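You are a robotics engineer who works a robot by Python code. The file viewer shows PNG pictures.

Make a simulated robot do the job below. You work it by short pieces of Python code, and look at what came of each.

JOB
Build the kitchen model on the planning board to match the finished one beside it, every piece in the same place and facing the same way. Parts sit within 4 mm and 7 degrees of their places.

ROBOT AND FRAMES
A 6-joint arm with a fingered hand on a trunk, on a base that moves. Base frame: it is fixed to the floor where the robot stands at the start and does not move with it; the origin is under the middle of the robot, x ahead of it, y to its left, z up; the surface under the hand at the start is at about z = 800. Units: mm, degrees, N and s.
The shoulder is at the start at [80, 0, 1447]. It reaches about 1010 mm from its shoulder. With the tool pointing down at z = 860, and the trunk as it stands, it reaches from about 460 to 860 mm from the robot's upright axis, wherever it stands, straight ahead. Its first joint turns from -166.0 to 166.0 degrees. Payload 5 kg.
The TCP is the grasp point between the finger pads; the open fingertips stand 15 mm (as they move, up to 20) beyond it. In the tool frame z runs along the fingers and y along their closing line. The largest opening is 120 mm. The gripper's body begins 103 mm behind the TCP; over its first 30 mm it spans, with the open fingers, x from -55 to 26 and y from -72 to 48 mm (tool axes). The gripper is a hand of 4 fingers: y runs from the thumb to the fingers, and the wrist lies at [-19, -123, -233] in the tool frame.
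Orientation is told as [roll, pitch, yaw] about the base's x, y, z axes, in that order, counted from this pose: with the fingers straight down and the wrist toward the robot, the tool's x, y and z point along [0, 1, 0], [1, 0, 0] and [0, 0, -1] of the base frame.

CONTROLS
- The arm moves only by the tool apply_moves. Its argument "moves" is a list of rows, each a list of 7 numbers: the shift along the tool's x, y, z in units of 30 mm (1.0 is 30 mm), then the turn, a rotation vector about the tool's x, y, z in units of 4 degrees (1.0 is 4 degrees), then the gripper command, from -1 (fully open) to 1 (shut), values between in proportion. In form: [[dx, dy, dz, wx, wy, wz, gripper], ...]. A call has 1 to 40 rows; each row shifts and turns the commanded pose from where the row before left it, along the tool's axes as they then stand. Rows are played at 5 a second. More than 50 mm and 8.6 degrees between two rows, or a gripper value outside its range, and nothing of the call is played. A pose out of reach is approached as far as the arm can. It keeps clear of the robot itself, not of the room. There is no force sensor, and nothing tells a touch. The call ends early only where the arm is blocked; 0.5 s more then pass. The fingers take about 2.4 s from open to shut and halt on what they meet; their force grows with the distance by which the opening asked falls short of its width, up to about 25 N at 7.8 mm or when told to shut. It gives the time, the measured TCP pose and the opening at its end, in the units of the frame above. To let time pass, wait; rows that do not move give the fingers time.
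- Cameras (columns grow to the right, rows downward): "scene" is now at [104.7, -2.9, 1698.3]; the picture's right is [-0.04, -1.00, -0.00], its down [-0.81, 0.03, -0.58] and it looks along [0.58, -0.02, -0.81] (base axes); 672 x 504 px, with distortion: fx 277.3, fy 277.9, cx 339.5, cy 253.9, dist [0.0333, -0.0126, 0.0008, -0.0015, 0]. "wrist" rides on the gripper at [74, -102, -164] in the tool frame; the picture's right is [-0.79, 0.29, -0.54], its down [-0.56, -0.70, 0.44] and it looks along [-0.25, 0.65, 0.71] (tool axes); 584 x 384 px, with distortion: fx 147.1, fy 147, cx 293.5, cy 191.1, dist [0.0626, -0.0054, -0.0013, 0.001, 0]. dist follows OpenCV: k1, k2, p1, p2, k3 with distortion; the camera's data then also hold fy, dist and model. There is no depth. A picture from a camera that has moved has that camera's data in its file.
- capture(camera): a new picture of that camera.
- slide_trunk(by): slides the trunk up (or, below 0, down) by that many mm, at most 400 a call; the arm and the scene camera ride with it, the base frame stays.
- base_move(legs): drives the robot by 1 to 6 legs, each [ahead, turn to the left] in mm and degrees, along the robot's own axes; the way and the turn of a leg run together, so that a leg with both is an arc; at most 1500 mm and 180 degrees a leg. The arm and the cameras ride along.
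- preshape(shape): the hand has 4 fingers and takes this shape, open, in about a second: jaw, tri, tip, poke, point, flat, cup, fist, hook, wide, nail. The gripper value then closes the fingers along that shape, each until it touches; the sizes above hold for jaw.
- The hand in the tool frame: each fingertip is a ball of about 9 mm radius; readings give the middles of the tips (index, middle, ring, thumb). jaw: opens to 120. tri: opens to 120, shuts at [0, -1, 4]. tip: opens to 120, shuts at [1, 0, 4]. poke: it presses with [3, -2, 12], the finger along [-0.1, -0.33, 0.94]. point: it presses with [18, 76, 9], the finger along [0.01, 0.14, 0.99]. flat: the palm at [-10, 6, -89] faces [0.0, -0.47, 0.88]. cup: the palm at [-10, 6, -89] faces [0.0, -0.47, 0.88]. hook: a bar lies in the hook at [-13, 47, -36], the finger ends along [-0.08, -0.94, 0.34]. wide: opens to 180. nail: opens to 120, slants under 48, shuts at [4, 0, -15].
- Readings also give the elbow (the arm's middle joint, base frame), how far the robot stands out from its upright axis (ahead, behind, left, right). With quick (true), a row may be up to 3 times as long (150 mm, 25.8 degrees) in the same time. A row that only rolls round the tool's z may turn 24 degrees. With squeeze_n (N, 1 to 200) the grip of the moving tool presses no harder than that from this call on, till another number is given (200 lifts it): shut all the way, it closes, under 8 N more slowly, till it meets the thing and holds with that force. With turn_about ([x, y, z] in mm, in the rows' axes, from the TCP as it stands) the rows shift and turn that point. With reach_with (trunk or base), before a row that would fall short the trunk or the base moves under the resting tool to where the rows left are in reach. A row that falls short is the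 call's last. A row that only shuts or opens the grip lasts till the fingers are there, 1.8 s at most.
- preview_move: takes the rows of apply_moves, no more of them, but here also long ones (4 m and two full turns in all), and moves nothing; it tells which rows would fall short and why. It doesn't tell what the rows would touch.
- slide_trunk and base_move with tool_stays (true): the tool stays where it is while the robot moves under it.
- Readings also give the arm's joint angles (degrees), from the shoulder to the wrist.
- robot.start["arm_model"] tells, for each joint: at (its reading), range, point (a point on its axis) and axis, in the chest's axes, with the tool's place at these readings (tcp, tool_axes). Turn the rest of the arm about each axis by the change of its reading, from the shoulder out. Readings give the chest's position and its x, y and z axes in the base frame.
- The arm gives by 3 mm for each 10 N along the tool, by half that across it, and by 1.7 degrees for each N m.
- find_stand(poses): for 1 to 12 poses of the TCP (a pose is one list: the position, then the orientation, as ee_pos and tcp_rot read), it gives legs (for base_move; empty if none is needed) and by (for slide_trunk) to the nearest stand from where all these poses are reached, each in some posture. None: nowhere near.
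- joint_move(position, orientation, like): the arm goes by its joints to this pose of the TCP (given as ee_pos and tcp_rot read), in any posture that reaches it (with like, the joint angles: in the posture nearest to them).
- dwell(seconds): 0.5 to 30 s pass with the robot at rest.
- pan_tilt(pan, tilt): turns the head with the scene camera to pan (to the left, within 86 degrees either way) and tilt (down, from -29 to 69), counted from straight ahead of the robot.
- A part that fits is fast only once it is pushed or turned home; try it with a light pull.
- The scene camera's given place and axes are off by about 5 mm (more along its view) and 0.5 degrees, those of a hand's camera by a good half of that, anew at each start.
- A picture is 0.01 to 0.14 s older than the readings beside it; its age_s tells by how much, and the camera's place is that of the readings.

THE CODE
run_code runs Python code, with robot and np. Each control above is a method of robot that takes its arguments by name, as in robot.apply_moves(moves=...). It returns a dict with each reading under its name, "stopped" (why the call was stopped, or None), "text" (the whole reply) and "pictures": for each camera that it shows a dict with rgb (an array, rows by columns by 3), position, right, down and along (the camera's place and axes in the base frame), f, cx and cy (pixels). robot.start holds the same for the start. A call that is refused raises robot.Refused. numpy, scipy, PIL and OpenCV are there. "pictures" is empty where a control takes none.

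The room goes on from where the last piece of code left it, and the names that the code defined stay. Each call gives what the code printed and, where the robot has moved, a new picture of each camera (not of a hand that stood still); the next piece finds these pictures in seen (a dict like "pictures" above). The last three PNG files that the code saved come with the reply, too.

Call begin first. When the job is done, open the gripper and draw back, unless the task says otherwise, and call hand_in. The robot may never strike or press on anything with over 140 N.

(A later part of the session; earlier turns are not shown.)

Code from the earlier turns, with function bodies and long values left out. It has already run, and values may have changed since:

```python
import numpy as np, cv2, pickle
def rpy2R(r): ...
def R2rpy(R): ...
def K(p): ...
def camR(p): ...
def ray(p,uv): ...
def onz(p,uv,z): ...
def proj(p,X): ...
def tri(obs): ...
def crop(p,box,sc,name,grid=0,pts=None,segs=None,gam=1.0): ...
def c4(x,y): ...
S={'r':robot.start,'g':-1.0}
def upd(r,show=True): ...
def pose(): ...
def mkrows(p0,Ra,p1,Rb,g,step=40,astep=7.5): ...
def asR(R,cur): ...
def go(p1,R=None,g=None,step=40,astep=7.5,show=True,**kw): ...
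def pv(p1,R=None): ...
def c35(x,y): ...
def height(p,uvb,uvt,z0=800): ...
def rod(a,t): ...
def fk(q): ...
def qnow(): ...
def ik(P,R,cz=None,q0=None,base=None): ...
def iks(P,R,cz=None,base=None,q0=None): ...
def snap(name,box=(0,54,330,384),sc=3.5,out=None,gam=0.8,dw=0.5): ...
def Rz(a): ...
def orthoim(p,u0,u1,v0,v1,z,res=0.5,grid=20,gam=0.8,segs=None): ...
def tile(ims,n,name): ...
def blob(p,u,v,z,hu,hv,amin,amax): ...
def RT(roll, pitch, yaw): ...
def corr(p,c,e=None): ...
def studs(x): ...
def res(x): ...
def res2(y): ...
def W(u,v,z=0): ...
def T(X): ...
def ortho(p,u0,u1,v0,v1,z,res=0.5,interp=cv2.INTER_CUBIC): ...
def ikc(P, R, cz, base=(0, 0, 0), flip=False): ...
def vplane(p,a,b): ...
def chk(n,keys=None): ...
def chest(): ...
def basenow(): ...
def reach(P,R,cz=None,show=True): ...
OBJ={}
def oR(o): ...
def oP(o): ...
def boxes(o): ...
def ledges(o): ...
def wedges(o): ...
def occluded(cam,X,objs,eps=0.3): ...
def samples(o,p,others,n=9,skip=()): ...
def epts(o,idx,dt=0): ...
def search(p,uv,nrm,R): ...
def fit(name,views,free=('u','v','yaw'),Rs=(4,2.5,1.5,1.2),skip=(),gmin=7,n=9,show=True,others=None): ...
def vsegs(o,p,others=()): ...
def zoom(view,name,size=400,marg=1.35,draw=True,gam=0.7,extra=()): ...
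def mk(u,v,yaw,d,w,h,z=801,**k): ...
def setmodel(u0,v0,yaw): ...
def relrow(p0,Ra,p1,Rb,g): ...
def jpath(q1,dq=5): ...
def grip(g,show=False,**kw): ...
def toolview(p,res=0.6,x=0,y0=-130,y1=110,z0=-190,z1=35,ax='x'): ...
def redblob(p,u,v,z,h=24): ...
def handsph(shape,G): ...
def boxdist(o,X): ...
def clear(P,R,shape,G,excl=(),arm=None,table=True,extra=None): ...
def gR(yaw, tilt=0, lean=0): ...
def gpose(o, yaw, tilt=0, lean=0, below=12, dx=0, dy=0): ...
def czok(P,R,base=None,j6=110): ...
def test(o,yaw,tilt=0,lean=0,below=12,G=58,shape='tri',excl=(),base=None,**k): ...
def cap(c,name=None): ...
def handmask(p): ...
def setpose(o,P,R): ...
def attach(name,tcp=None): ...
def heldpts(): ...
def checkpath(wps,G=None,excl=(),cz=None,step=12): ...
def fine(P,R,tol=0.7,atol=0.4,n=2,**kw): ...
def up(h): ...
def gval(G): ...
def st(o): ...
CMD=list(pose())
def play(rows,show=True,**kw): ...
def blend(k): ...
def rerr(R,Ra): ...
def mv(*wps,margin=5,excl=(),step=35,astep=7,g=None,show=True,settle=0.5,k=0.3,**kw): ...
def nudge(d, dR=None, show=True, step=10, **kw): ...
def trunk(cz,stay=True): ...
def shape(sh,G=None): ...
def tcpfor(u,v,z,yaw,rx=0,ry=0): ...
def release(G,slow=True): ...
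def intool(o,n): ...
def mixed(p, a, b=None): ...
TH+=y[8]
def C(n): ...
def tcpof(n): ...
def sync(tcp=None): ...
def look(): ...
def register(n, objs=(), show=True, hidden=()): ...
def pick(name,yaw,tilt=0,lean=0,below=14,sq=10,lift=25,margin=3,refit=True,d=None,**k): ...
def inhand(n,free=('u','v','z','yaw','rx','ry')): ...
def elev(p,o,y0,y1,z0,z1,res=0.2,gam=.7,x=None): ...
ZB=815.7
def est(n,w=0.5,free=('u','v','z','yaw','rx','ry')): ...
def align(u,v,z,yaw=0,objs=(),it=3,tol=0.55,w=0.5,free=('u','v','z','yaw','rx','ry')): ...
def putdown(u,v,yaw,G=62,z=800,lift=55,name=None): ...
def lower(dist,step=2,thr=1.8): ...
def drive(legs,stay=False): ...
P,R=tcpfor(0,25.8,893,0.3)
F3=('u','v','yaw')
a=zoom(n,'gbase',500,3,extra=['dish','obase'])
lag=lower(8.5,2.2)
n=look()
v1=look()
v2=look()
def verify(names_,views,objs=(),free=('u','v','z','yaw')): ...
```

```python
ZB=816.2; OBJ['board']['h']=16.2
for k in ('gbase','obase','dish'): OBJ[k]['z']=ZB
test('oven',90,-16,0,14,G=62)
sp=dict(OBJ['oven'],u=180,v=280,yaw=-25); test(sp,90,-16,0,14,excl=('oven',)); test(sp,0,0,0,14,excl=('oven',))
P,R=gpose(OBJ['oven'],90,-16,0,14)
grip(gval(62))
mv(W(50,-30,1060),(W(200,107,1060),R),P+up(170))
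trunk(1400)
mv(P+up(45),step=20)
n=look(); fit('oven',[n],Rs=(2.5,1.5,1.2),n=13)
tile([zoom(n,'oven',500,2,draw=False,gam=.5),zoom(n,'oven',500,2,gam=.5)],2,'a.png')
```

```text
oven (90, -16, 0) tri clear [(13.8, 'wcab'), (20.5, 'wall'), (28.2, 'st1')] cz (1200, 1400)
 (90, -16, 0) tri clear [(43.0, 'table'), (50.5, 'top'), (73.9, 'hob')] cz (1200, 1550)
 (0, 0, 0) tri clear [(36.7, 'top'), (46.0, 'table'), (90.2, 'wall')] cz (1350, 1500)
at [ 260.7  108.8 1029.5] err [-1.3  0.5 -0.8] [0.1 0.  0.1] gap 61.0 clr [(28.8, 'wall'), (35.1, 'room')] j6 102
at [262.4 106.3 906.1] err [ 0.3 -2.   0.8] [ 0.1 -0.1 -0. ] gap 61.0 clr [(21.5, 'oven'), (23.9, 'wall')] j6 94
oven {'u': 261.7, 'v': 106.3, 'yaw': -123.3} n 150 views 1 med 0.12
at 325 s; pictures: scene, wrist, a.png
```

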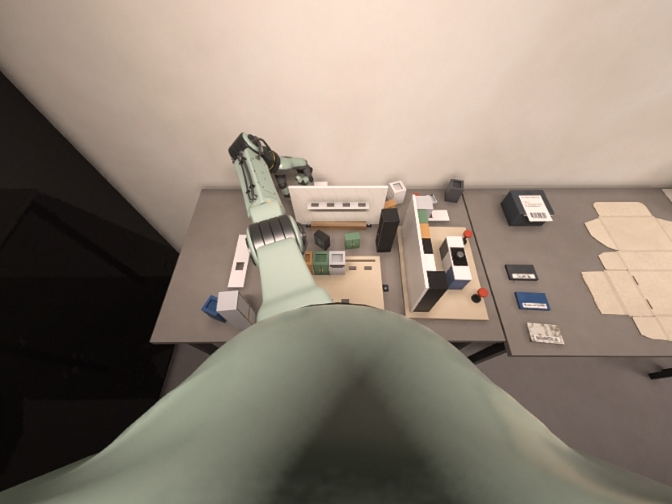

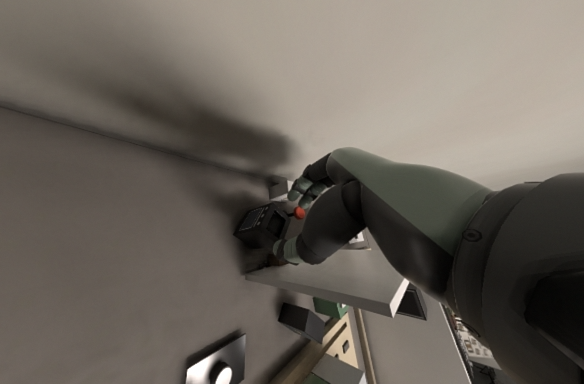

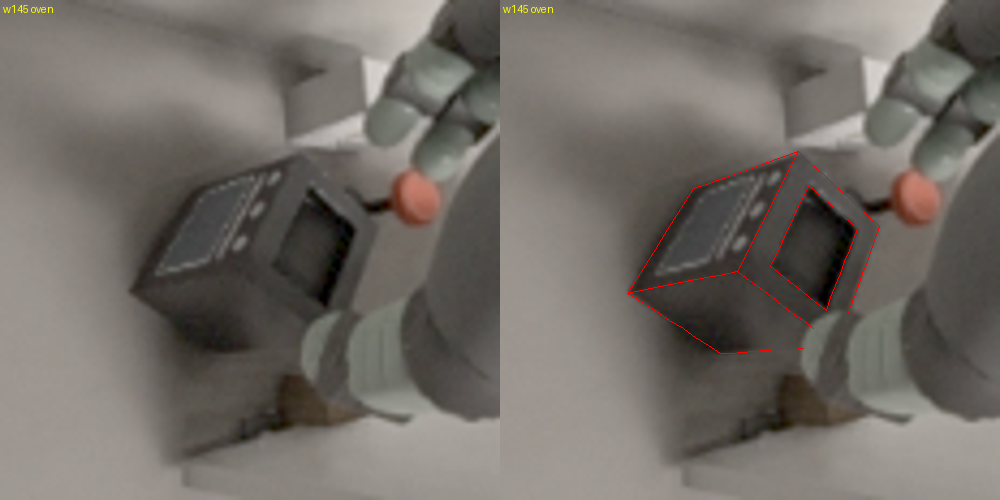

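```python
n=pick('oven',90,-16,0,14,refit=False)
P,R=tcpfor(190,260,800,-25)
mv(W(262,107,900),W(255,260,900),W(190,270,900),(P+up(35),R))
n=putdown(190,260,-25)
P,R=gpose(OBJ['oven'],0,0,0,14); mv((P+up(55),R))
n=pick('oven',0)
zoom(n,'oven',400,2,gam=.5).save('a.png')
```

```text
at [263.2 107.1 859.9] err [-0.1  0.3 -0.4] [ 0.2 -0.  -0.2] gap 61.0 clr [(4.0, 'oven'), (12.7, 'wcab')] j6 78
oven {'u': 261.8, 'v': 106.2, 'yaw': -123.6} n 74 views 1 med 0.17
gap 44.8 tips [[11.3, 31.3, 5.5], [-12.0, 30.8, 4.5], [-32.6, -6.6, -76.8], [-0.2, -32.5, 4.2]] in tool [ 0.1 -0.4  3.9]
nudge [264.2 107.5 885.1] err [ 1.   0.6 -0.1] [-0.   0.1 -0. ] gap 44.2
held model {'u': 262.1, 'v': 107.3, 'z': 826.2, 'yaw': -123.6, 'rx': 0.0, 'ry': -0.1} free fit {'u': 262.0, 'v': 106.9, 'z': 824.9, 'yaw': -123.7, 'rx': -0.4, 'ry': 0.4}
Traceback (most recent call last):
  File "code62", line 4, in <module>
    mv(W(262,107,900),W(255,260,900),W(190,270,900),(P+up(35),R))
    ~~^^^^^^^^^^^^^^^^^^^^^^^^^^^^^^^^^^^^^^^^^^^^^^^^^^^^^^^^^^^
RuntimeError: not moved: clearance [(26.3, 'wall'), (31.9, 'top'), (35.0, 'table')] unreachable (array([189., 261., 895.]), array([-19.,  66.,   2.,  27., -45., -68.]), np.float64(87.4)) j6 79
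at 331 s; pictures: scene, wrist
```

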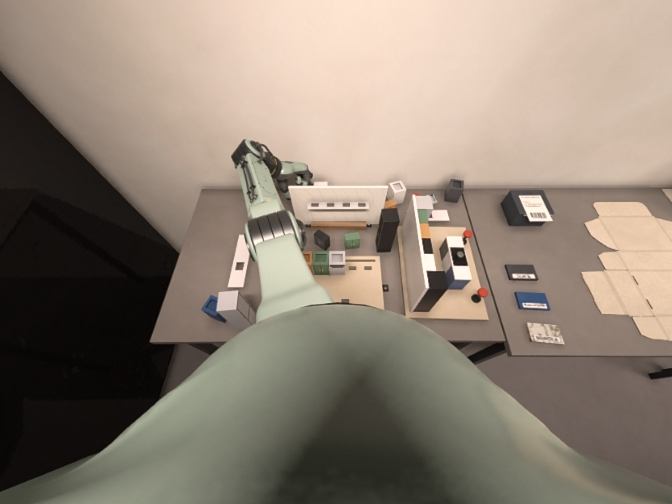

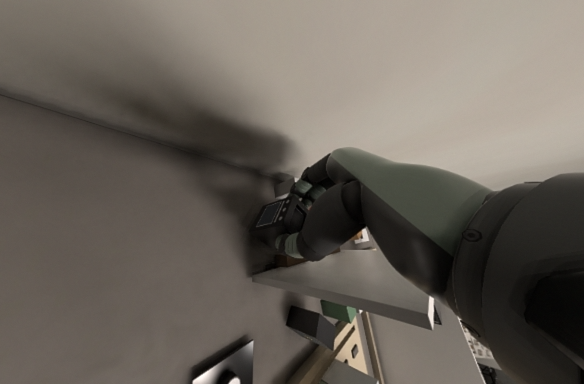

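```python
P,R=tcpfor(190,260,800,-25)
mv(tcpfor(258,120,845,-120),tcpfor(238,185,845,-105),tcpfor(195,250,845,-70),(P+up(35),R))
n=putdown(190,260,-25)
P,R=gpose(OBJ['oven'],0,0,0,14); mv((P+up(55),R))
n=pick('oven',0)
zoom(n,'oven',400,2,gam=.5).save('a.png')
```

```text
at [189.1 260.8 894. ] err [-0.3 -0.  -0.7] [0.1 0.1 0.1] gap 44.1 clr [(27.1, 'wall'), (35.0, 'table')] j6 80
  est {'u': 190.1, 'v': 259.7, 'z': 805.6, 'yaw': -25.2, 'rx': -0.2, 'ry': 0.7} fit-model [0.4, 0.4, -2.0, -0.4, -0.6, 1.0]
  lowered (travel, lag) [(-3.0, -0.8), (-5.6, -1.2), (-6.8, -0.2)]
oven {'u': 189.5, 'v': 259.9, 'yaw': -25.6} n 158 views 1 med 0.17
at [189.9 259.7 915.5] err [ 0.4 -0.1  0. ] [-0.2 -0.  -0.3] gap 61.2 clr [(28.6, 'oven'), (72.2, 'wall')] j6 84
oven {'u': 189.7, 'v': 259.4, 'yaw': -25.3} n 134 views 1 med 0.12
at [190.2 259.4 860.2] err [-0.4  0.4 -0.3] [-0.2  0.1 -0.1] gap 61.2 clr [(5.1, 'oven'), (38.4, 'top')] j6 82
oven {'u': 188.7, 'v': 259.2, 'yaw': -25.9} n 72 views 1 med 0.09
gap 42.5 tips [[11.4, 29.4, 4.9], [-10.6, 30.2, 5.7], [-32.5, -5.5, -76.5], [0.8, -32.9, 3.5]] in tool [-0.5 -1.1  3.5]
nudge [190.6 260.  885.4] err [ 0.2  0.9 -0. ] [-0.1  0.1 -0.1] gap 42.5
held model {'u': 189.4, 'v': 259.7, 'z': 825.5, 'yaw': -26.0, 'rx': 0.1, 'ry': -0.1} free fit {'u': 190.1, 'v': 259.0, 'z': 823.0, 'yaw': -25.6, 'rx': 0.4, 'ry': 0.2}
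at 354 s; pictures: scene, wrist, a.png
```

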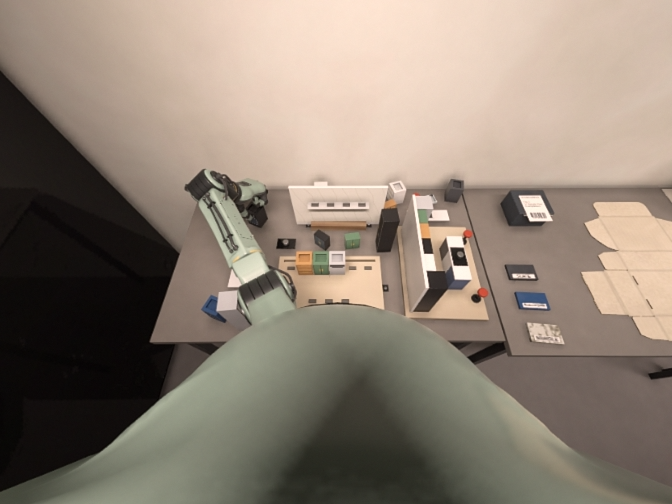

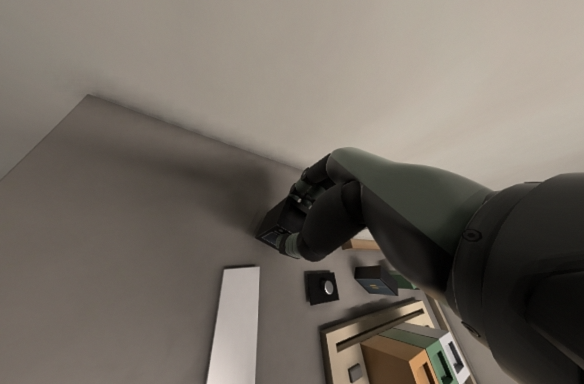

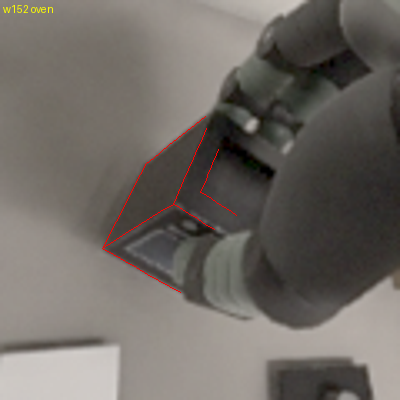

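```python
ROW=['obase','gbase','dish']
mv(W(170,260,985)); trunk(1460)
P,R=tcpfor(0,-80,ZB+8,0)
mv((W(0,170,985),R),W(0,-80,985),P+up(70))
mv(P,margin=1,step=15)
n,e=align(0,-76.8,ZB+6,0,objs=ROW,free=F3,tol=0.6)
lag=lower(8.5,2.2)
n=look(); register(n,ROW); inhand(n)
nudge([0,0,max(0,lag-0.8)],show=False); release(60); nudge([0,0,45],step=15,show=False); v1=look()
mv((W(30,-120,945),RT(0,0,0))); v2=look()
verify(['oven','dish','gbase','obase'],[v1,v2],ROW)
tile([zoom(v,'oven',500,3,draw=False,gam=.5) for v in (v1,v2)],2,'a.png')
```

```text
at [169.4 260.  985. ] err [-0.6  0.   0. ] [-0.1  0.1  0. ] gap 42.5 clr [(38.1, 'top'), (38.4, 'table')] j6 95
at [  1.2 -79.  951.9] err [ 0.1  0.4 -1.8] [ 0.2 -0.   0. ] gap 42.6 clr [(9.1, 'dish'), (39.3, 'gbase')] j6 91
at [  3.8 -78.4 883.4] err [ 2.7  1.  -0.3] [ 0.2 -0.   0. ] gap 42.3 clr [(3.9, 'dish'), (8.0, 'board')] j6 81
  est {'u': 1.8, 'v': -77.9, 'z': 823.0, 'yaw': 1.4, 'rx': 0.3, 'ry': 0.3} fit-model [0.1, 0.3, 0.0, 2.6, 0.0, 0.0]
  est {'u': -0.6, 'v': -76.4, 'z': 822.1, 'yaw': -1.1, 'rx': 0.3, 'ry': 0.2} fit-model [-0.0, 0.6, 0.0, -0.4, 0.0, 0.0]
  est {'u': -0.3, 'v': -76.7, 'z': 821.8, 'yaw': 1.5, 'rx': 0.3, 'ry': 0.2} fit-model [0.2, 0.3, 0.0, 3.0, 0.0, 0.0]
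  est {'u': 0.3, 'v': -76.7, 'z': 822.7, 'yaw': -1.1, 'rx': 0.3, 'ry': 0.2} fit-model [0.1, 0.5, 0.0, 0.8, 0.0, 0.0]
  lowered (travel, lag) [(-1.4, 0.8), (-5.6, -1.2), (-5.8, 0.8), (-6.3, 2.5)]
reg w157 ['i0', 'i1', 'i2'] 271 [ 1.5  0.6 -0.1] [-0.13 -0.2  -0.19]
held model {'u': -0.1, 'v': -76.7, 'z': 815.5, 'yaw': -1.4, 'rx': 0.4, 'ry': 0.1} fit {'u': -18.8, 'v': -66.3, 'z': 833.4, 'yaw': -1.9, 'rx': 2.7, 'ry': 6.1}
Traceback (most recent call last):
  File "code64", line 11, in <module>
    mv((W(30,-120,945),RT(0,0,0))); v2=look()
    ~~^^^^^^^^^^^^^^^^^^^^^^^^^^^^
RuntimeError: not moved: clearance [(4.9, 'tall'), (26.5, 'oven'), (40.0, 'dish')] unreachable None j6 82
at 375 s; pictures: scene, wrist
```

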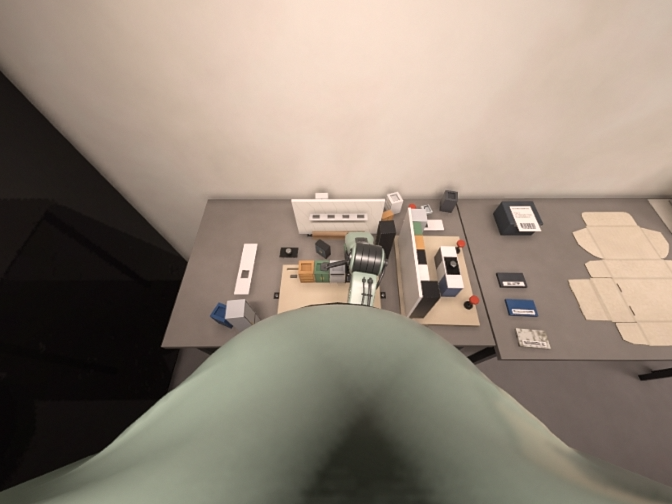

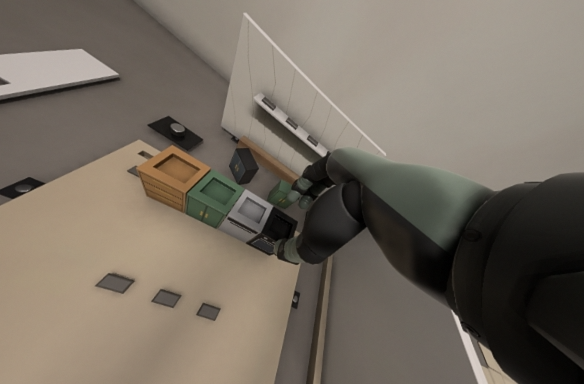

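```python
mv((W(-10,-125,945),RT(0,0,0))); v2=look()
mv((W(20,-90,1010),RT(0,0,0))); v3=look()
OBJ['oven'].update(u=0,v=-76.5,z=ZB,yaw=0)
verify(['oven','dish','gbase','obase'],[v1,v2,v3])
tile([orthoim(C(v),-45,45,-120,120,ZB+70,0.2,grid=10,gam=.55) for v in (v2,v3)],1,'a.png')
```

```text
at [ -12.  -123.2  944. ] err [-2.   1.8 -1. ] [-0.  -0.1 -0.2] gap 59.7 clr [(21.1, 'tall'), (28.3, 'oven')] j6 83
at [  20.   -89.6 1008.9] err [ 0.   0.4 -1.1] [-0.  -0.1 -0.2] gap 59.7 clr [(27.9, 'tall'), (55.7, 'oven')] j6 93
oven {'u': -0.7, 'v': -76.3, 'z': 816.0, 'yaw': -0.0} n 427 views 3 med 0.15
dish {'u': -0.6, 'v': -25.9, 'z': 817.1, 'yaw': 0.4} n 461 views 3 med 0.13
gbase {'u': -1.2, 'v': 24.7, 'z': 817.4, 'yaw': 0.7} n 462 views 3 med 0.24
obase {'u': -0.5, 'v': 77.2, 'z': 815.6, 'yaw': 0.7} n 456 views 3 med 0.14
at 378 s; pictures: scene, wrist, a.png
```

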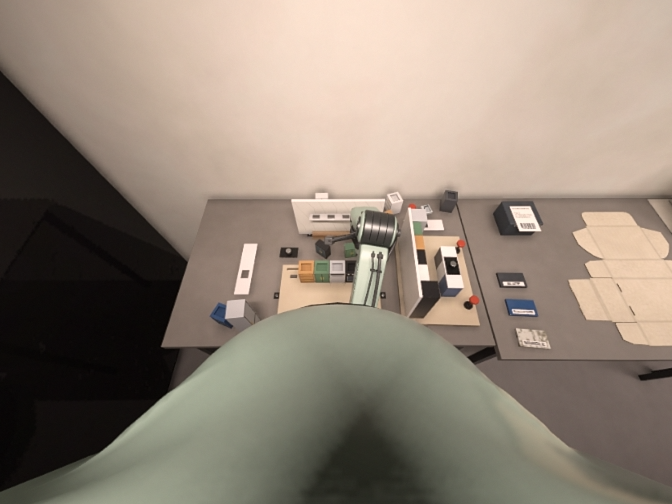

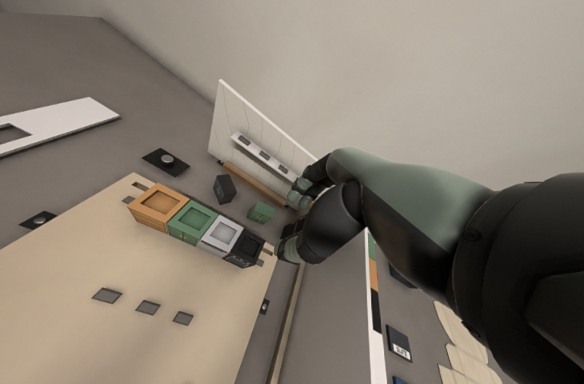

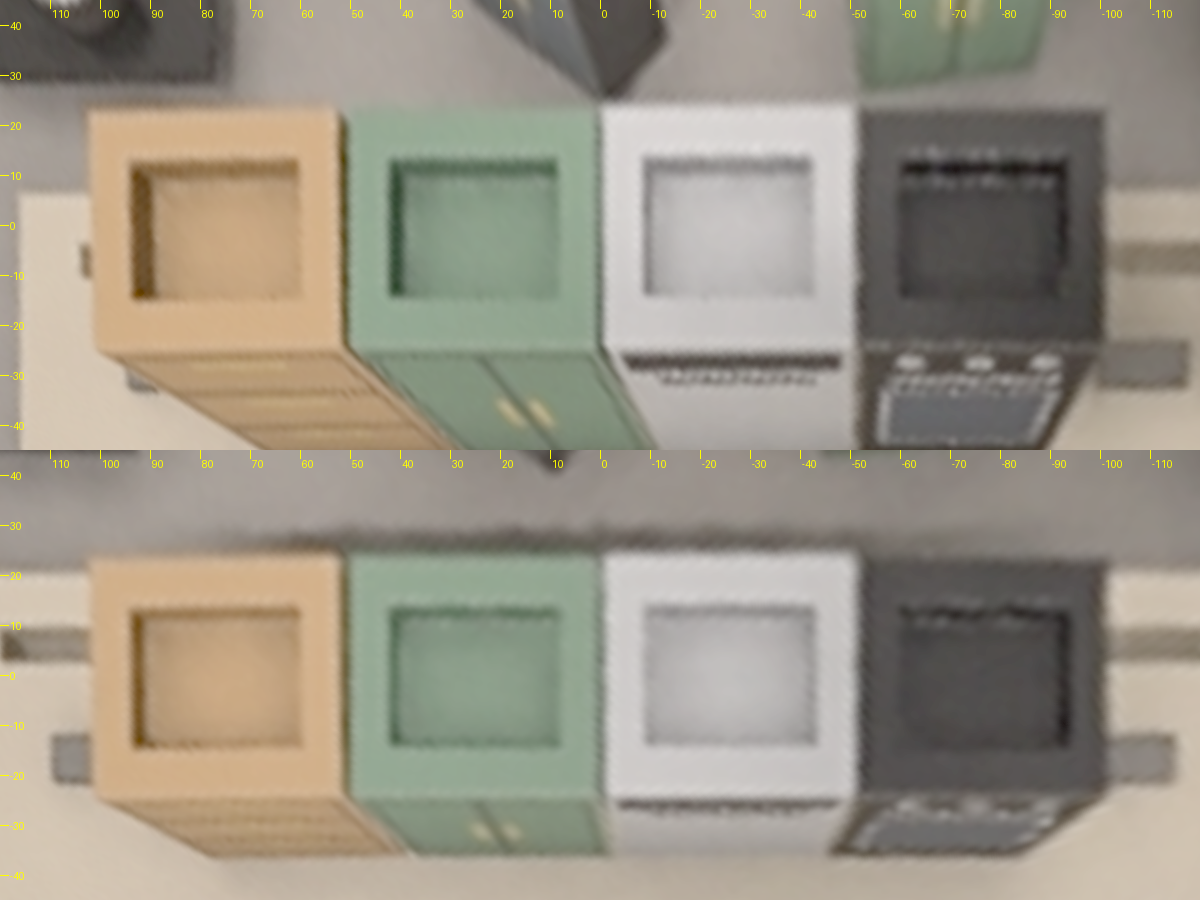

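```python
for k in ('gbase','obase','dish','oven'): OBJ[k]['z']=ZB
ROW=['obase','gbase','dish','oven']
OBJ['top'].update(z=804.6,h=4.8,d=50,w=203,hole=25,holew=32,hy=25.5)
test('top',0,0,0,-1,G=64)
P,R=gpose(OBJ['top'],0,0,0,-1)
grip(gval(64))
mv((W(20,100,1020),RT(0,0,20)),(W(39,300,1000),RT(0,0,60)),(P+up(100),R),P+up(30))
n=look(); o=dict(OBJ['top']); fit(o,[n],('u','v','yaw','z'),Rs=(2.5,1.5,1.2),n=25,others=[]); fit('top',[n],Rs=(2.5,1.5,1.2),n=25); print(S['r']['joint angles'])
crop(C(n),(100,100,450,384),2.5,'a.png',gam=.7,segs=vsegs(OBJ['top'],C(n)))
```

```text
top (0, 0, 0) tri clear [(0.4, 'table'), (64.2, 'hob'), (65.3, 'board')] cz (1250, 1550)
at [ 37.3 300.3 845.2] err [-1.6 -0.4  0.3] [-0.1  0.1  0.3] gap 62.9 clr [(24.6, 'top'), (30.4, 'table')] j6 94
 {'u': 37.5, 'v': 301.1, 'yaw': 90.1, 'z': 803.9} n 172 views 1 med 0.08
top {'u': 37.5, 'v': 300.7, 'yaw': 90.0} n 174 views 1 med 0.09
[-22.4, 25.6, 0.0, 65.8, 34.7, -78.1, -71.1]
at 383 s; pictures: scene, wrist, a.png
```

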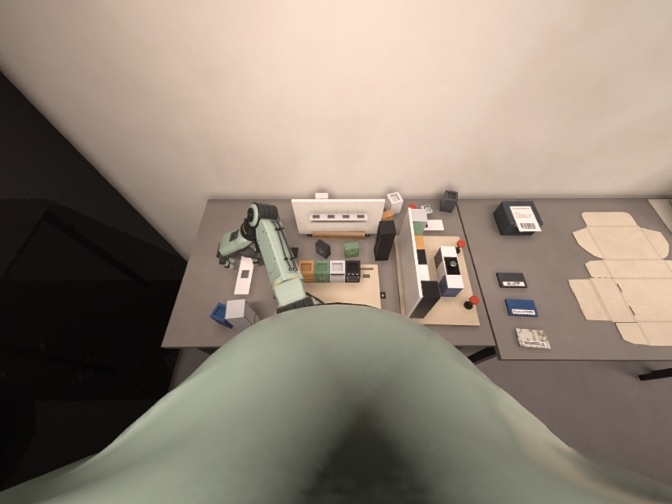

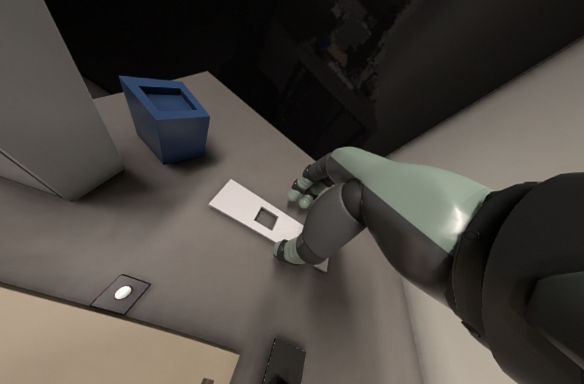

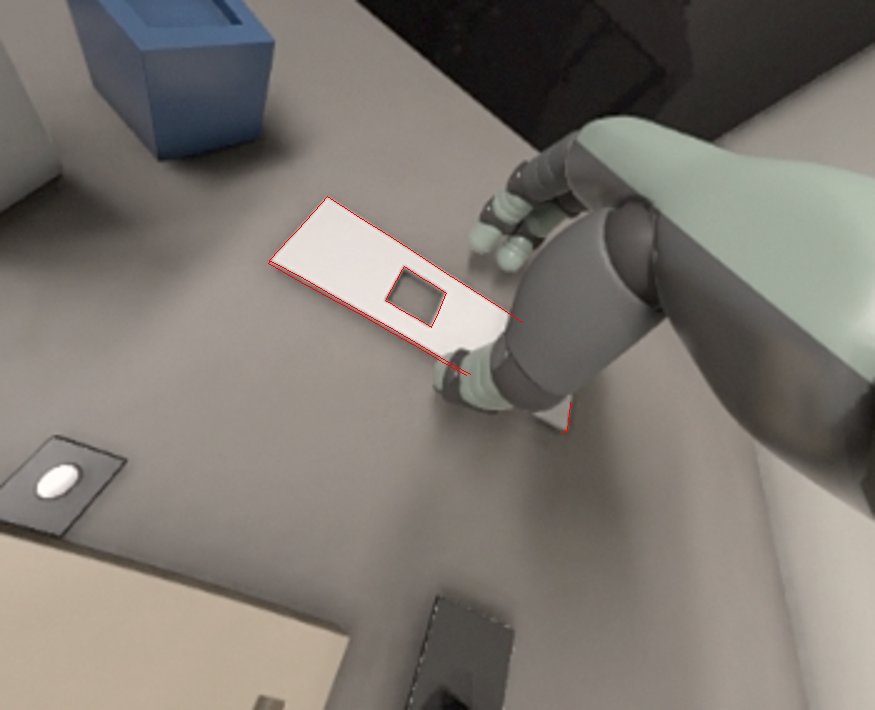

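```python
P,R=gpose(OBJ['top'],0,0,0,-1,dy=-2); P=P+R@[0,1,0]
mv((P+up(6),R),margin=2,step=10)
lag=lower(9,1.5,1.3); print(T(pose()[0]),S['r']['fingertips'])
nudge([0,0,max(0,lag-0.2)])
grip(1,squeeze_n=8); upd(robot.dwell(seconds=0.6),False); print(S['r']['finger_gap'],S['r']['fingertips'],T(pose()[0]))
n1=look(); fit('top',[n1],Rs=(2,1.2),n=25); attach('top',tcpof(n1)); a=zoom(n1,'top',600,1.2)
nudge([0,0,12],step=4); n=look(); inhand(n); print(S['r']['finger_gap'],S['r']['fingertips'])
tile([a,zoom(n,'top',600,1.2)],2,'a.png')
```

```text
at [ 39.2 301.8 820.9] err [-0.3  0.1  0. ] [-0.1  0.1  0.3] gap 62.9 clr [(6.4, 'table'), (6.7, 'top')] j6 76
  lowered (travel, lag) [(-0.1, 1.4)]
[ 39.28615017 302.27332319 820.8       ] [[10.9, 40.5, 4.6], [-11.0, 41.6, 5.0], [-32.6, -7.8, -65.3], [0.1, -41.9, 3.7]]
nudge [ 39.7 301.9 821.7] err [0.3 0.1 1.1] [-0.1  0.1  0.2] gap 62.9
32.2 [[11.2, 20.9, 3.8], [-10.8, 23.3, 4.0], [-32.8, -7.0, -74.2], [1.1, -26.2, 3.0]] [ 40.12778733 302.60745922 824.7       ]
top {'u': 38.5, 'v': 300.3, 'yaw': 90.1} n 169 views 1 med 0.12
nudge [ 38.9 301.9 833.1] err [-0.5  0.1  0.5] [-0.1  0.1  0.2] gap 31.2
held model {'u': 38.1, 'v': 299.6, 'z': 813.0, 'yaw': 90.3, 'rx': 0.1, 'ry': 0.1} fit {'u': 38.4, 'v': 299.5, 'z': 812.2, 'yaw': 91.7, 'rx': -1.5, 'ry': -1.7}
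31.2 [[11.2, 20.9, 3.8], [-10.8, 23.3, 4.0], [-32.6, -6.1, -77.9], [0.3, -25.7, 3.1]]
at 391 s; pictures: scene, wrist, a.png
```

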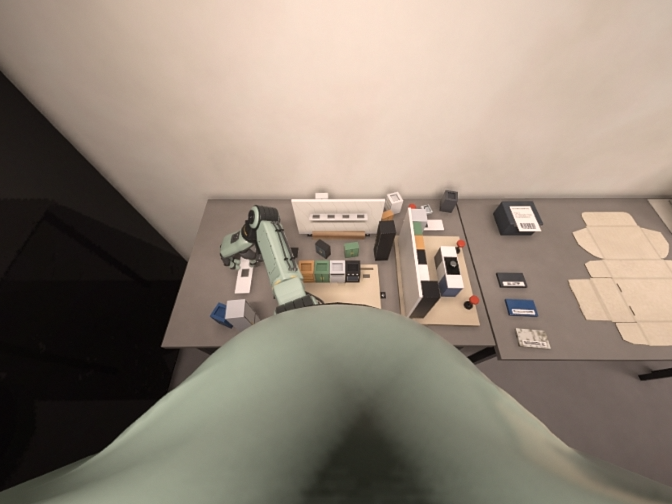

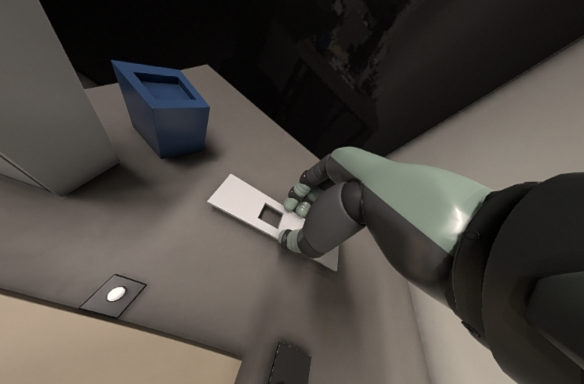

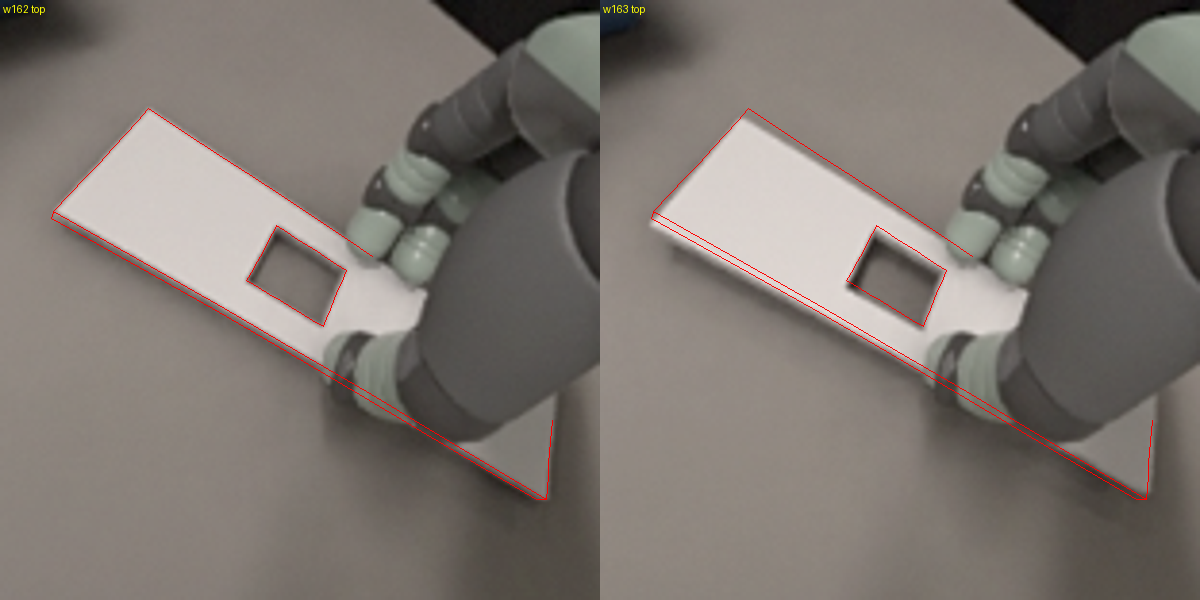

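```python
nudge([0,0,-9],step=3); release(64); OBJ['top'].update(z=804.6,rx=0,ry=0)
nudge([0,0,10]); n=look(); fit('top',[n],Rs=(2.5,1.5,1.2),n=25)
P,R=gpose(OBJ['top'],0,0,0,-1,dy=-2); P=P+R@[0,1,0]
mv((P+up(5),R),margin=2,step=10,k=0)
for i in range(5):
    nudge([0,0,-1.5]); print('    tips z',[t[2] for t in S['r']['fingertips']])
```

```text
nudge [ 40.3 303.1 825.7] err [0.9 1.3 2.1] [-0.1  0.1  0.2] gap 31.2
nudge [ 39.  302.5 834.1] err [-0.4  0.8  0.5] [-0.1  0.1  0.2] gap 62.1
top {'u': 38.6, 'v': 299.4, 'yaw': 91.4} n 169 views 1 med 0.11
at [ 41.1 301.  821.1] err [0.5 0.6 1.2] [-0.1  0.1 -0.1] gap 62.1 clr [(5.4, 'table'), (5.9, 'top')] j6 75
nudge [ 40.3 301.  819.7] err [-0.3  0.6  1.3] [-0.1  0.1 -0.1] gap 62.1
    tips z [4.0, 4.1, -65.9, 3.4]
nudge [ 40.8 301.7 816.7] err [ 0.2  1.3 -0.2] [-0.1  0.1 -0.1] gap 62.1
    tips z [4.0, 4.1, -65.9, 3.4]
nudge [ 40.9 300.9 816.4] err [0.4 0.4 1. ] [-0.1  0.1 -0.1] gap 62.1
    tips z [4.0, 4.1, -65.9, 3.4]
nudge [ 40.1 302.  814.5] err [-0.5  1.6  0.6] [-0.   0.1 -0.1] gap 63.1
    tips z [4.0, 4.1, -65.9, 3.4]
nudge [ 40.6 302.2 814.9] err [0.1 1.8 2.5] [ 0.1 -0.1 -0.1] gap 62.8
    tips z [4.0, 5.3, -65.9, 4.2]
at 402 s; pictures: scene, wrist
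```

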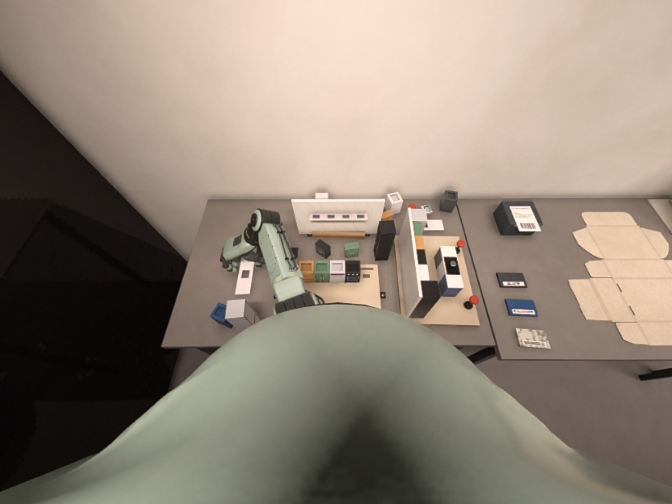

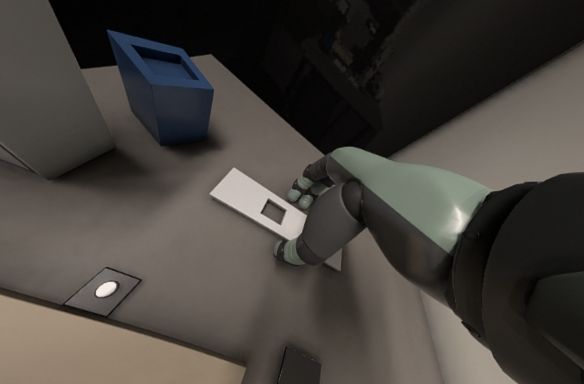

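```python
nudge([0,0,1.5])
grip(1,squeeze_n=8); upd(robot.dwell(seconds=0.6),False); print(S['r']['finger_gap'],S['r']['fingertips'],T(pose()[0]))
n1=look(); fit('top',[n1],Rs=(2,1.2),n=25); attach('top',tcpof(n1)); a=zoom(n1,'top',600,1.2)
nudge([0,0,15],step=4); n=look(); inhand(n); print(S['r']['finger_gap'],S['r']['fingertips'])
tile([a,zoom(n,'top',600,1.2)],2,'a.png')
```

```text
nudge [ 40.4 302.  814.7] err [-0.1  1.5  0.8] [ 0.  -0.1 -0.1] gap 63.6
45.2 [[11.4, 30.9, 4.9], [-10.8, 31.0, 5.3], [-32.7, -8.1, -69.5], [0.1, -32.6, 3.5]] [ 40.87413152 301.77501082 814.9       ]
top {'u': 38.5, 'v': 300.5, 'yaw': 91.6} n 164 views 1 med 0.14
nudge [ 41.4 300.6 829.6] err [0.9 0.2 0.7] [-0.   0.1 -0.1] gap 43.3
held model {'u': 38.0, 'v': 300.2, 'z': 819.9, 'yaw': 91.6, 'rx': 0.0, 'ry': 0.1} fit {'u': 37.5, 'v': 301.2, 'z': 817.5, 'yaw': 90.8, 'rx': -1.0, 'ry': -2.8}
43.3 [[11.2, 30.2, 5.4], [-10.8, 30.2, 5.0], [-33.2, -4.6, -77.4], [-0.1, -34.2, 4.7]]
at 406 s; pictures: scene, wrist, a.png
```

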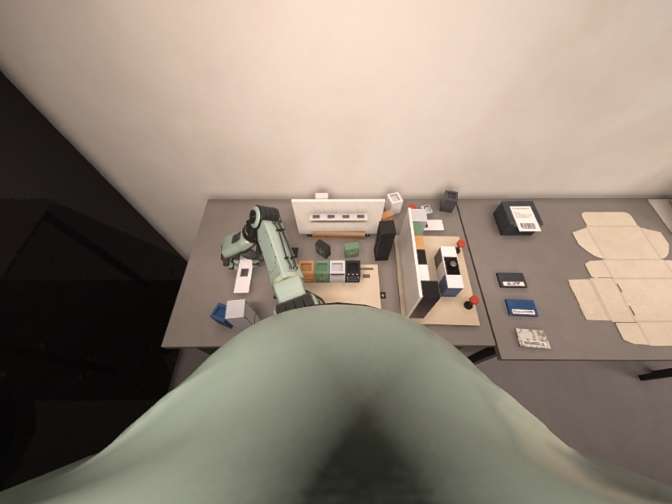

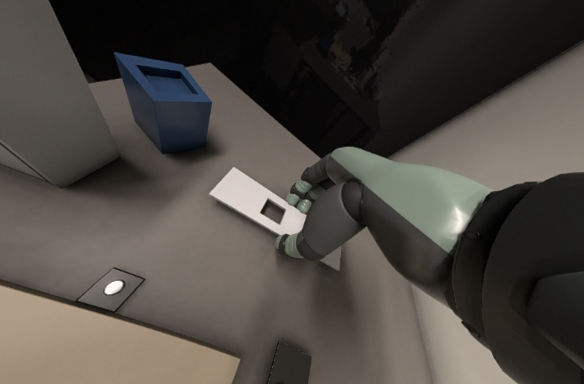

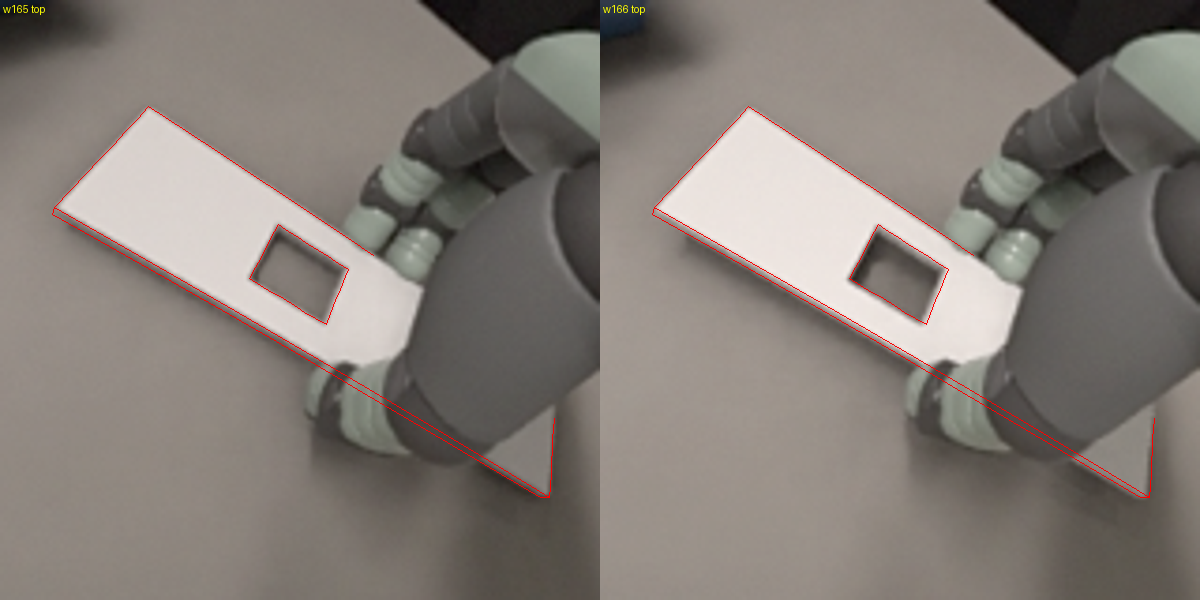

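```python
ZU=ZB+70
mv(tcpfor(39,300,915,91),tcpfor(20,240,915,30),tcpfor(0,150,915,0),tcpfor(0,0,915,0),step=20,astep=4)
n=look(); register(n,ROW); q=inhand(n); print(S['r']['finger_gap'])
mv(tcpfor(-0.5,0,ZU+10,0),margin=3,step=8)
n=look(); register(n,ROW); q=inhand(n)
tile([zoom(n,'top',700,1.2),zoom(n,q,700,1.2)],2,'a.png')
```

```text
at [  0.9  -2.1 925.3] err [0.2 1.4 0.2] [-0.1 -0.4  0. ] gap 42.4 clr [(24.7, 'gbase'), (24.9, 'dish')] j6 89
reg w167 ['i0', 'i1', 'i2'] 98 [-0.4 -0.6 -3.6] [ 0.2   0.02 -0.09]
held model {'u': -0.1, 'v': 0.4, 'z': 911.5, 'yaw': 0.1, 'rx': -0.2, 'ry': -0.4} fit {'u': 0.5, 'v': 0.0, 'z': 909.7, 'yaw': -0.2, 'rx': -1.4, 'ry': -1.9}
42.4
at [  1.4  -3.5 905.3] err [ 1.2  0.  -1. ] [-0.1 -0.3  0.2] gap 42.4 clr [(6.7, 'dish'), (6.8, 'gbase')] j6 74
reg w168 ['i0', 'i1', 'i2'] 66 [-0.2 -0.3 -2.7] [ 0.18 -0.   -0.05]
held model {'u': -0.4, 'v': -0.4, 'z': 892.1, 'yaw': 0.2, 'rx': -0.2, 'ry': -0.3} fit {'u': 0.3, 'v': -0.7, 'z': 890.1, 'yaw': 0.2, 'rx': -1.2, 'ry': -2.3}
at 417 s; pictures: scene, wrist, a.png
```

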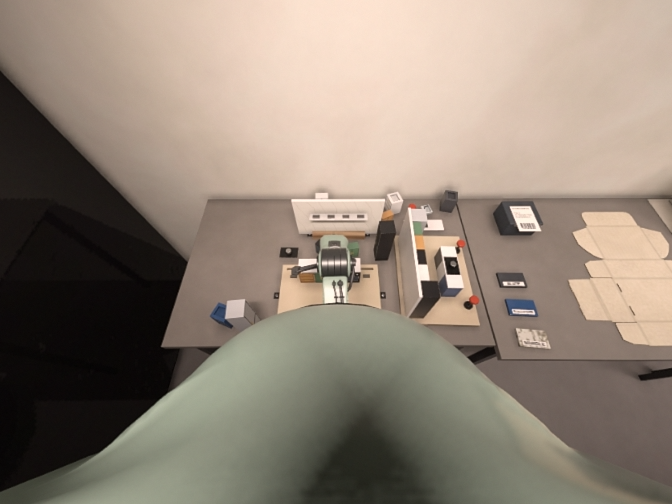

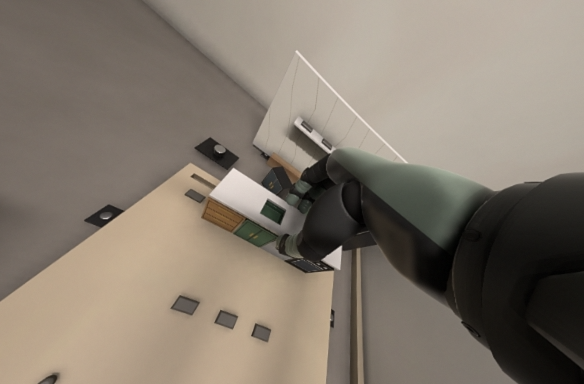

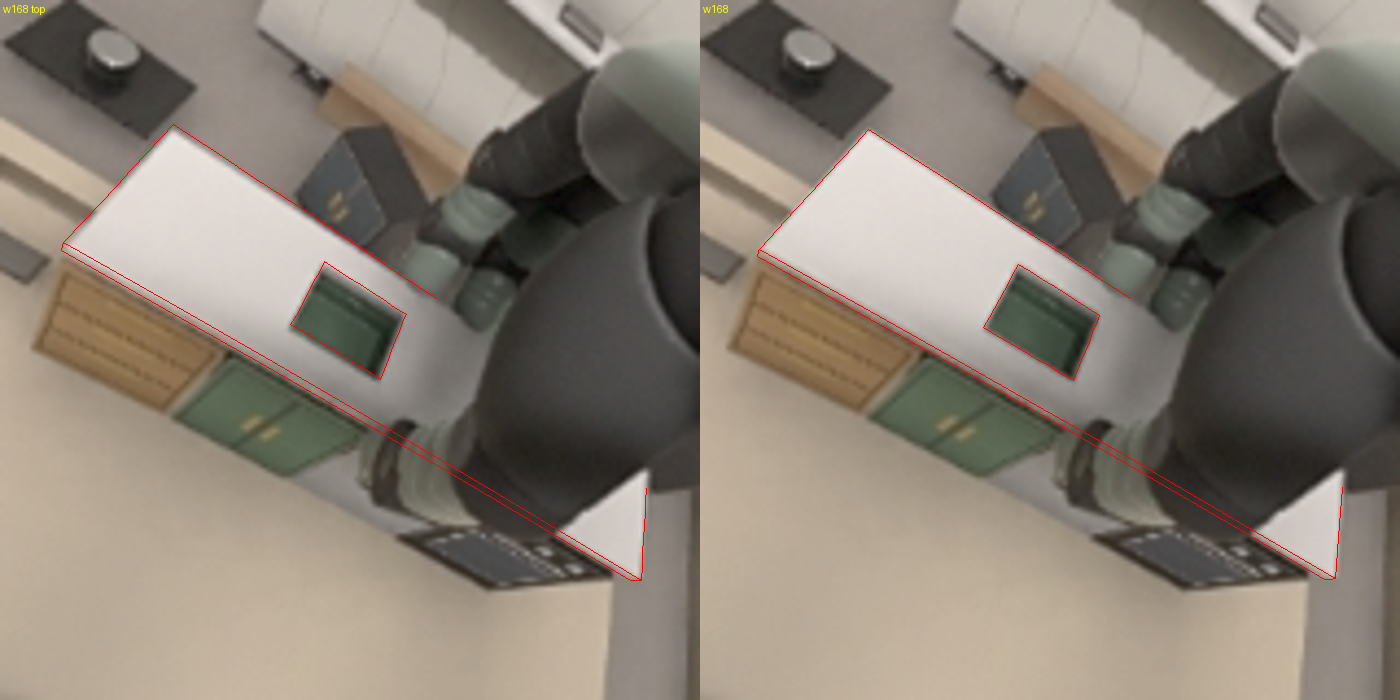

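```python
nudge([-0.7,0.6,0]); lag=lower(10,2,2.2); n=look(); register(n); q=inhand(n); print(S['r']['finger_gap'])
a=zoom(n,q,600,1.2,draw=False)
nudge([0,0,max(0,lag-0.8)],show=False); release(62); nudge([0,0,45],step=15,show=False); v1=look()
mv((W(-10,-100,960),RT(0,0,0))); v2=look()
OBJ['top'].update(u=0,v=0,z=ZU,yaw=0,rx=0,ry=0)
for v in (v1,v2): register(v)
fit('top',[v1,v2],('u','v','z','yaw','rx','ry'),Rs=(3,2,1.2),n=25)
tile([a,zoom(v2,'top',600,1.2,draw=False)],2,'a.png')
```

```text
nudge [ -1.4  -3.3 906.5] err [-1.2 -0.4  0.5] [-0.1 -0.2  0.2] gap 42.4
  lowered (travel, lag) [(-2.0, 0.0), (-6.2, -2.2), (-7.1, -1.1), (-9.5, -1.5), (-10.1, -0.1)]
reg w169 ['i0', 'i1', 'i2'] 0 [0.3 0.9 0.3] [-0.03  0.03  0.01]
held model {'u': -1.1, 'v': 1.0, 'z': 886.3, 'yaw': 0.2, 'rx': -0.1, 'ry': -0.3} fit {'u': -0.6, 'v': 0.7, 'z': 885.6, 'yaw': -0.0, 'rx': -0.4, 'ry': -1.4}
43.5
at [  -9.  -100.9  958.8] err [ 1.  -0.9 -1.2] [ 0.1 -0.  -0.2] gap 62.1 clr [(40.3, 'top'), (45.0, 'dish')] j6 85
reg w170 ['i0', 'i1', 'i2'] 0 [-0.2  0.2 -0.1] [-0.03 -0.01 -0.  ]
reg w171 ['i0', 'i1', 'i2'] 0 [-0.3  0.2  0.1] [-0.03 -0.02 -0.04]
top {'u': -1.0, 'v': 0.9, 'z': 886.0, 'yaw': -0.1, 'rx': -0.1, 'ry': -1.9} n 371 views 2 med 0.12
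at 429 s; pictures: scene, wrist, a.png
```

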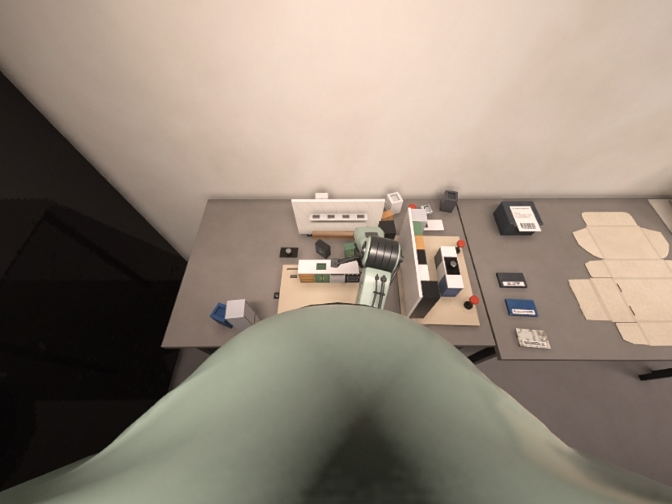

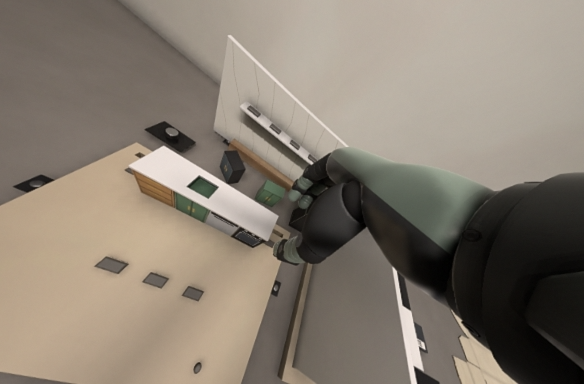

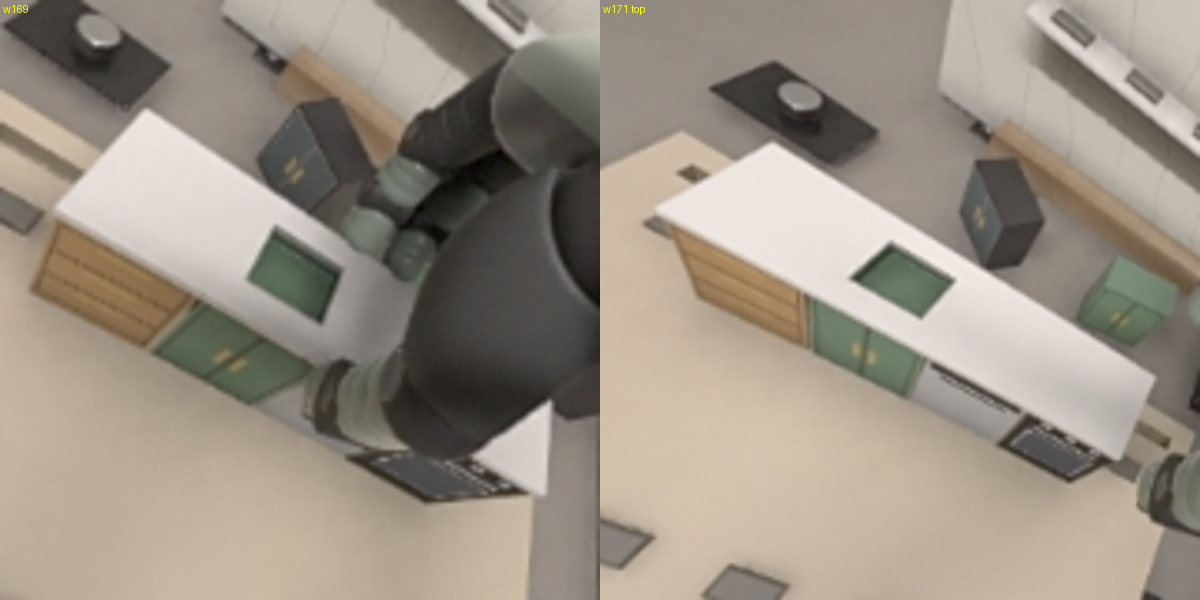

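```python
OBJ['top'].update(rx=0,ry=0,z=ZU)
fit('sink',['w4','w23','w29','w30','w33','w24','w119'],('u','v','yaw','z','w','d','h'),Rs=(2,1.5,1.2))
def B(u,v,h=0): p=W(u,v,0); return (p[0],p[1],TH+h)
b=B(-430,-33)
for a,sh in [((-90,0,0),'tip'),((-90,-15,0),'tip'),((-90,-15,-3),'tip'),((-90,-25,0),'tip'),((180,20,0),'tip'),((180,20,0),'tri')]: test('sink',*a,below=2.5,G=52 if a[0]==-90 else 45,shape=sh,base=b)
for a in [(0,10,0),(0,20,0),(0,25,0)]: test('wisl',*a,base=b)
for a in [(180,20,0),(180,25,0),(-90,0,-20),(0,-25,0)]: test('disl',*a,base=b)
test('itop',0,0,0,-1,G=62,base=b)
for a in [(-90,10,0),(-90,20,0),(90,-10,0)]: test('ocab',*a,base=b,below=8)
tile([zoom(v,'sink',400,1.8) for v in ['w23','w30','w119']],3,'a.png')
```

```text
sink {'u': 299.4, 'v': -387.3, 'yaw': 105.0, 'z': 816.9, 'w': 41.2, 'd': 36.0, 'h': -0.0} n 439 views 7 med 0.16
sink (-90, 0, 0) tip clear [(4.3, 'table'), (4.6, 'itop'), (5.9, 'room')] cz (1350, 1350)
sink (-90, -15, 0) tip clear [(-2.4, 'mfridge'), (4.2, 'table'), (4.6, 'itop')] cz (1400, 1450)
sink (-90, -15, -3) tip clear [(-9.6, 'mfridge'), (2.4, 'table'), (2.8, 'itop')] cz (1450, 1450)
sink (-90, -25, 0) tip clear [(-9.1, 'mfridge'), (-2.9, 'mwall'), (4.0, 'itop')] cz None
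sink (180, 20, 0) tip clear [(-14.3, 'mfridge'), (-3.9, 'mwall'), (-3.4, 'disl')] cz None
sink (180, 20, 0) tri clear [(-14.3, 'mfridge'), (-3.9, 'mwall'), (-2.9, 'disl')] cz None
wisl (0, 10, 0) tri clear [(14.3, 'st2'), (20.5, 'room'), (24.8, 'wall')] cz (1300, 1550)
wisl (0, 20, 0) tri clear [(-1.8, 'wall'), (13.0, 'st2'), (21.7, 'room')] cz (1350, 1550)
wisl (0, 25, 0) tri clear [(-10.8, 'wall'), (12.6, 'st2'), (22.0, 'room')] cz None
disl (180, 20, 0) tri clear [(-10.2, 'room'), (44.3, 'sink'), (44.3, 'table')] cz (1350, 1400)
disl (180, 25, 0) tri clear [(5.6, 'room'), (43.4, 'table'), (44.2, 'sink')] cz (1400, 1400)
disl (-90, 0, -20) tri clear [(-11.1, 'room'), (34.6, 'table'), (43.4, 'itop')] cz (1400, 1400)
disl (0, -25, 0) tri clear [(13.1, 'room'), (38.8, 'sink'), (43.4, 'table')] cz None
itop (0, 0, 0) tri clear [(-32.6, 'mfridge'), (-8.2, 'sink'), (0.4, 'table')] cz (1450, 1500)
ocab (-90, 10, 0) tri clear [(-27.9, 'wall'), (6.4, 'wisl'), (20.2, 'mwall')] cz (1300, 1550)
ocab (-90, 20, 0) tri clear [(-12.2, 'wall'), (-3.3, 'tall'), (2.0, 'mwall')] cz (1300, 1550)
ocab (90, -10, 0) tri clear [(-4.4, 'wall'), (16.2, 'wisl'), (28.6, 'room')] cz (1350, 1350)
at 429 s; pictures: a.png
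```

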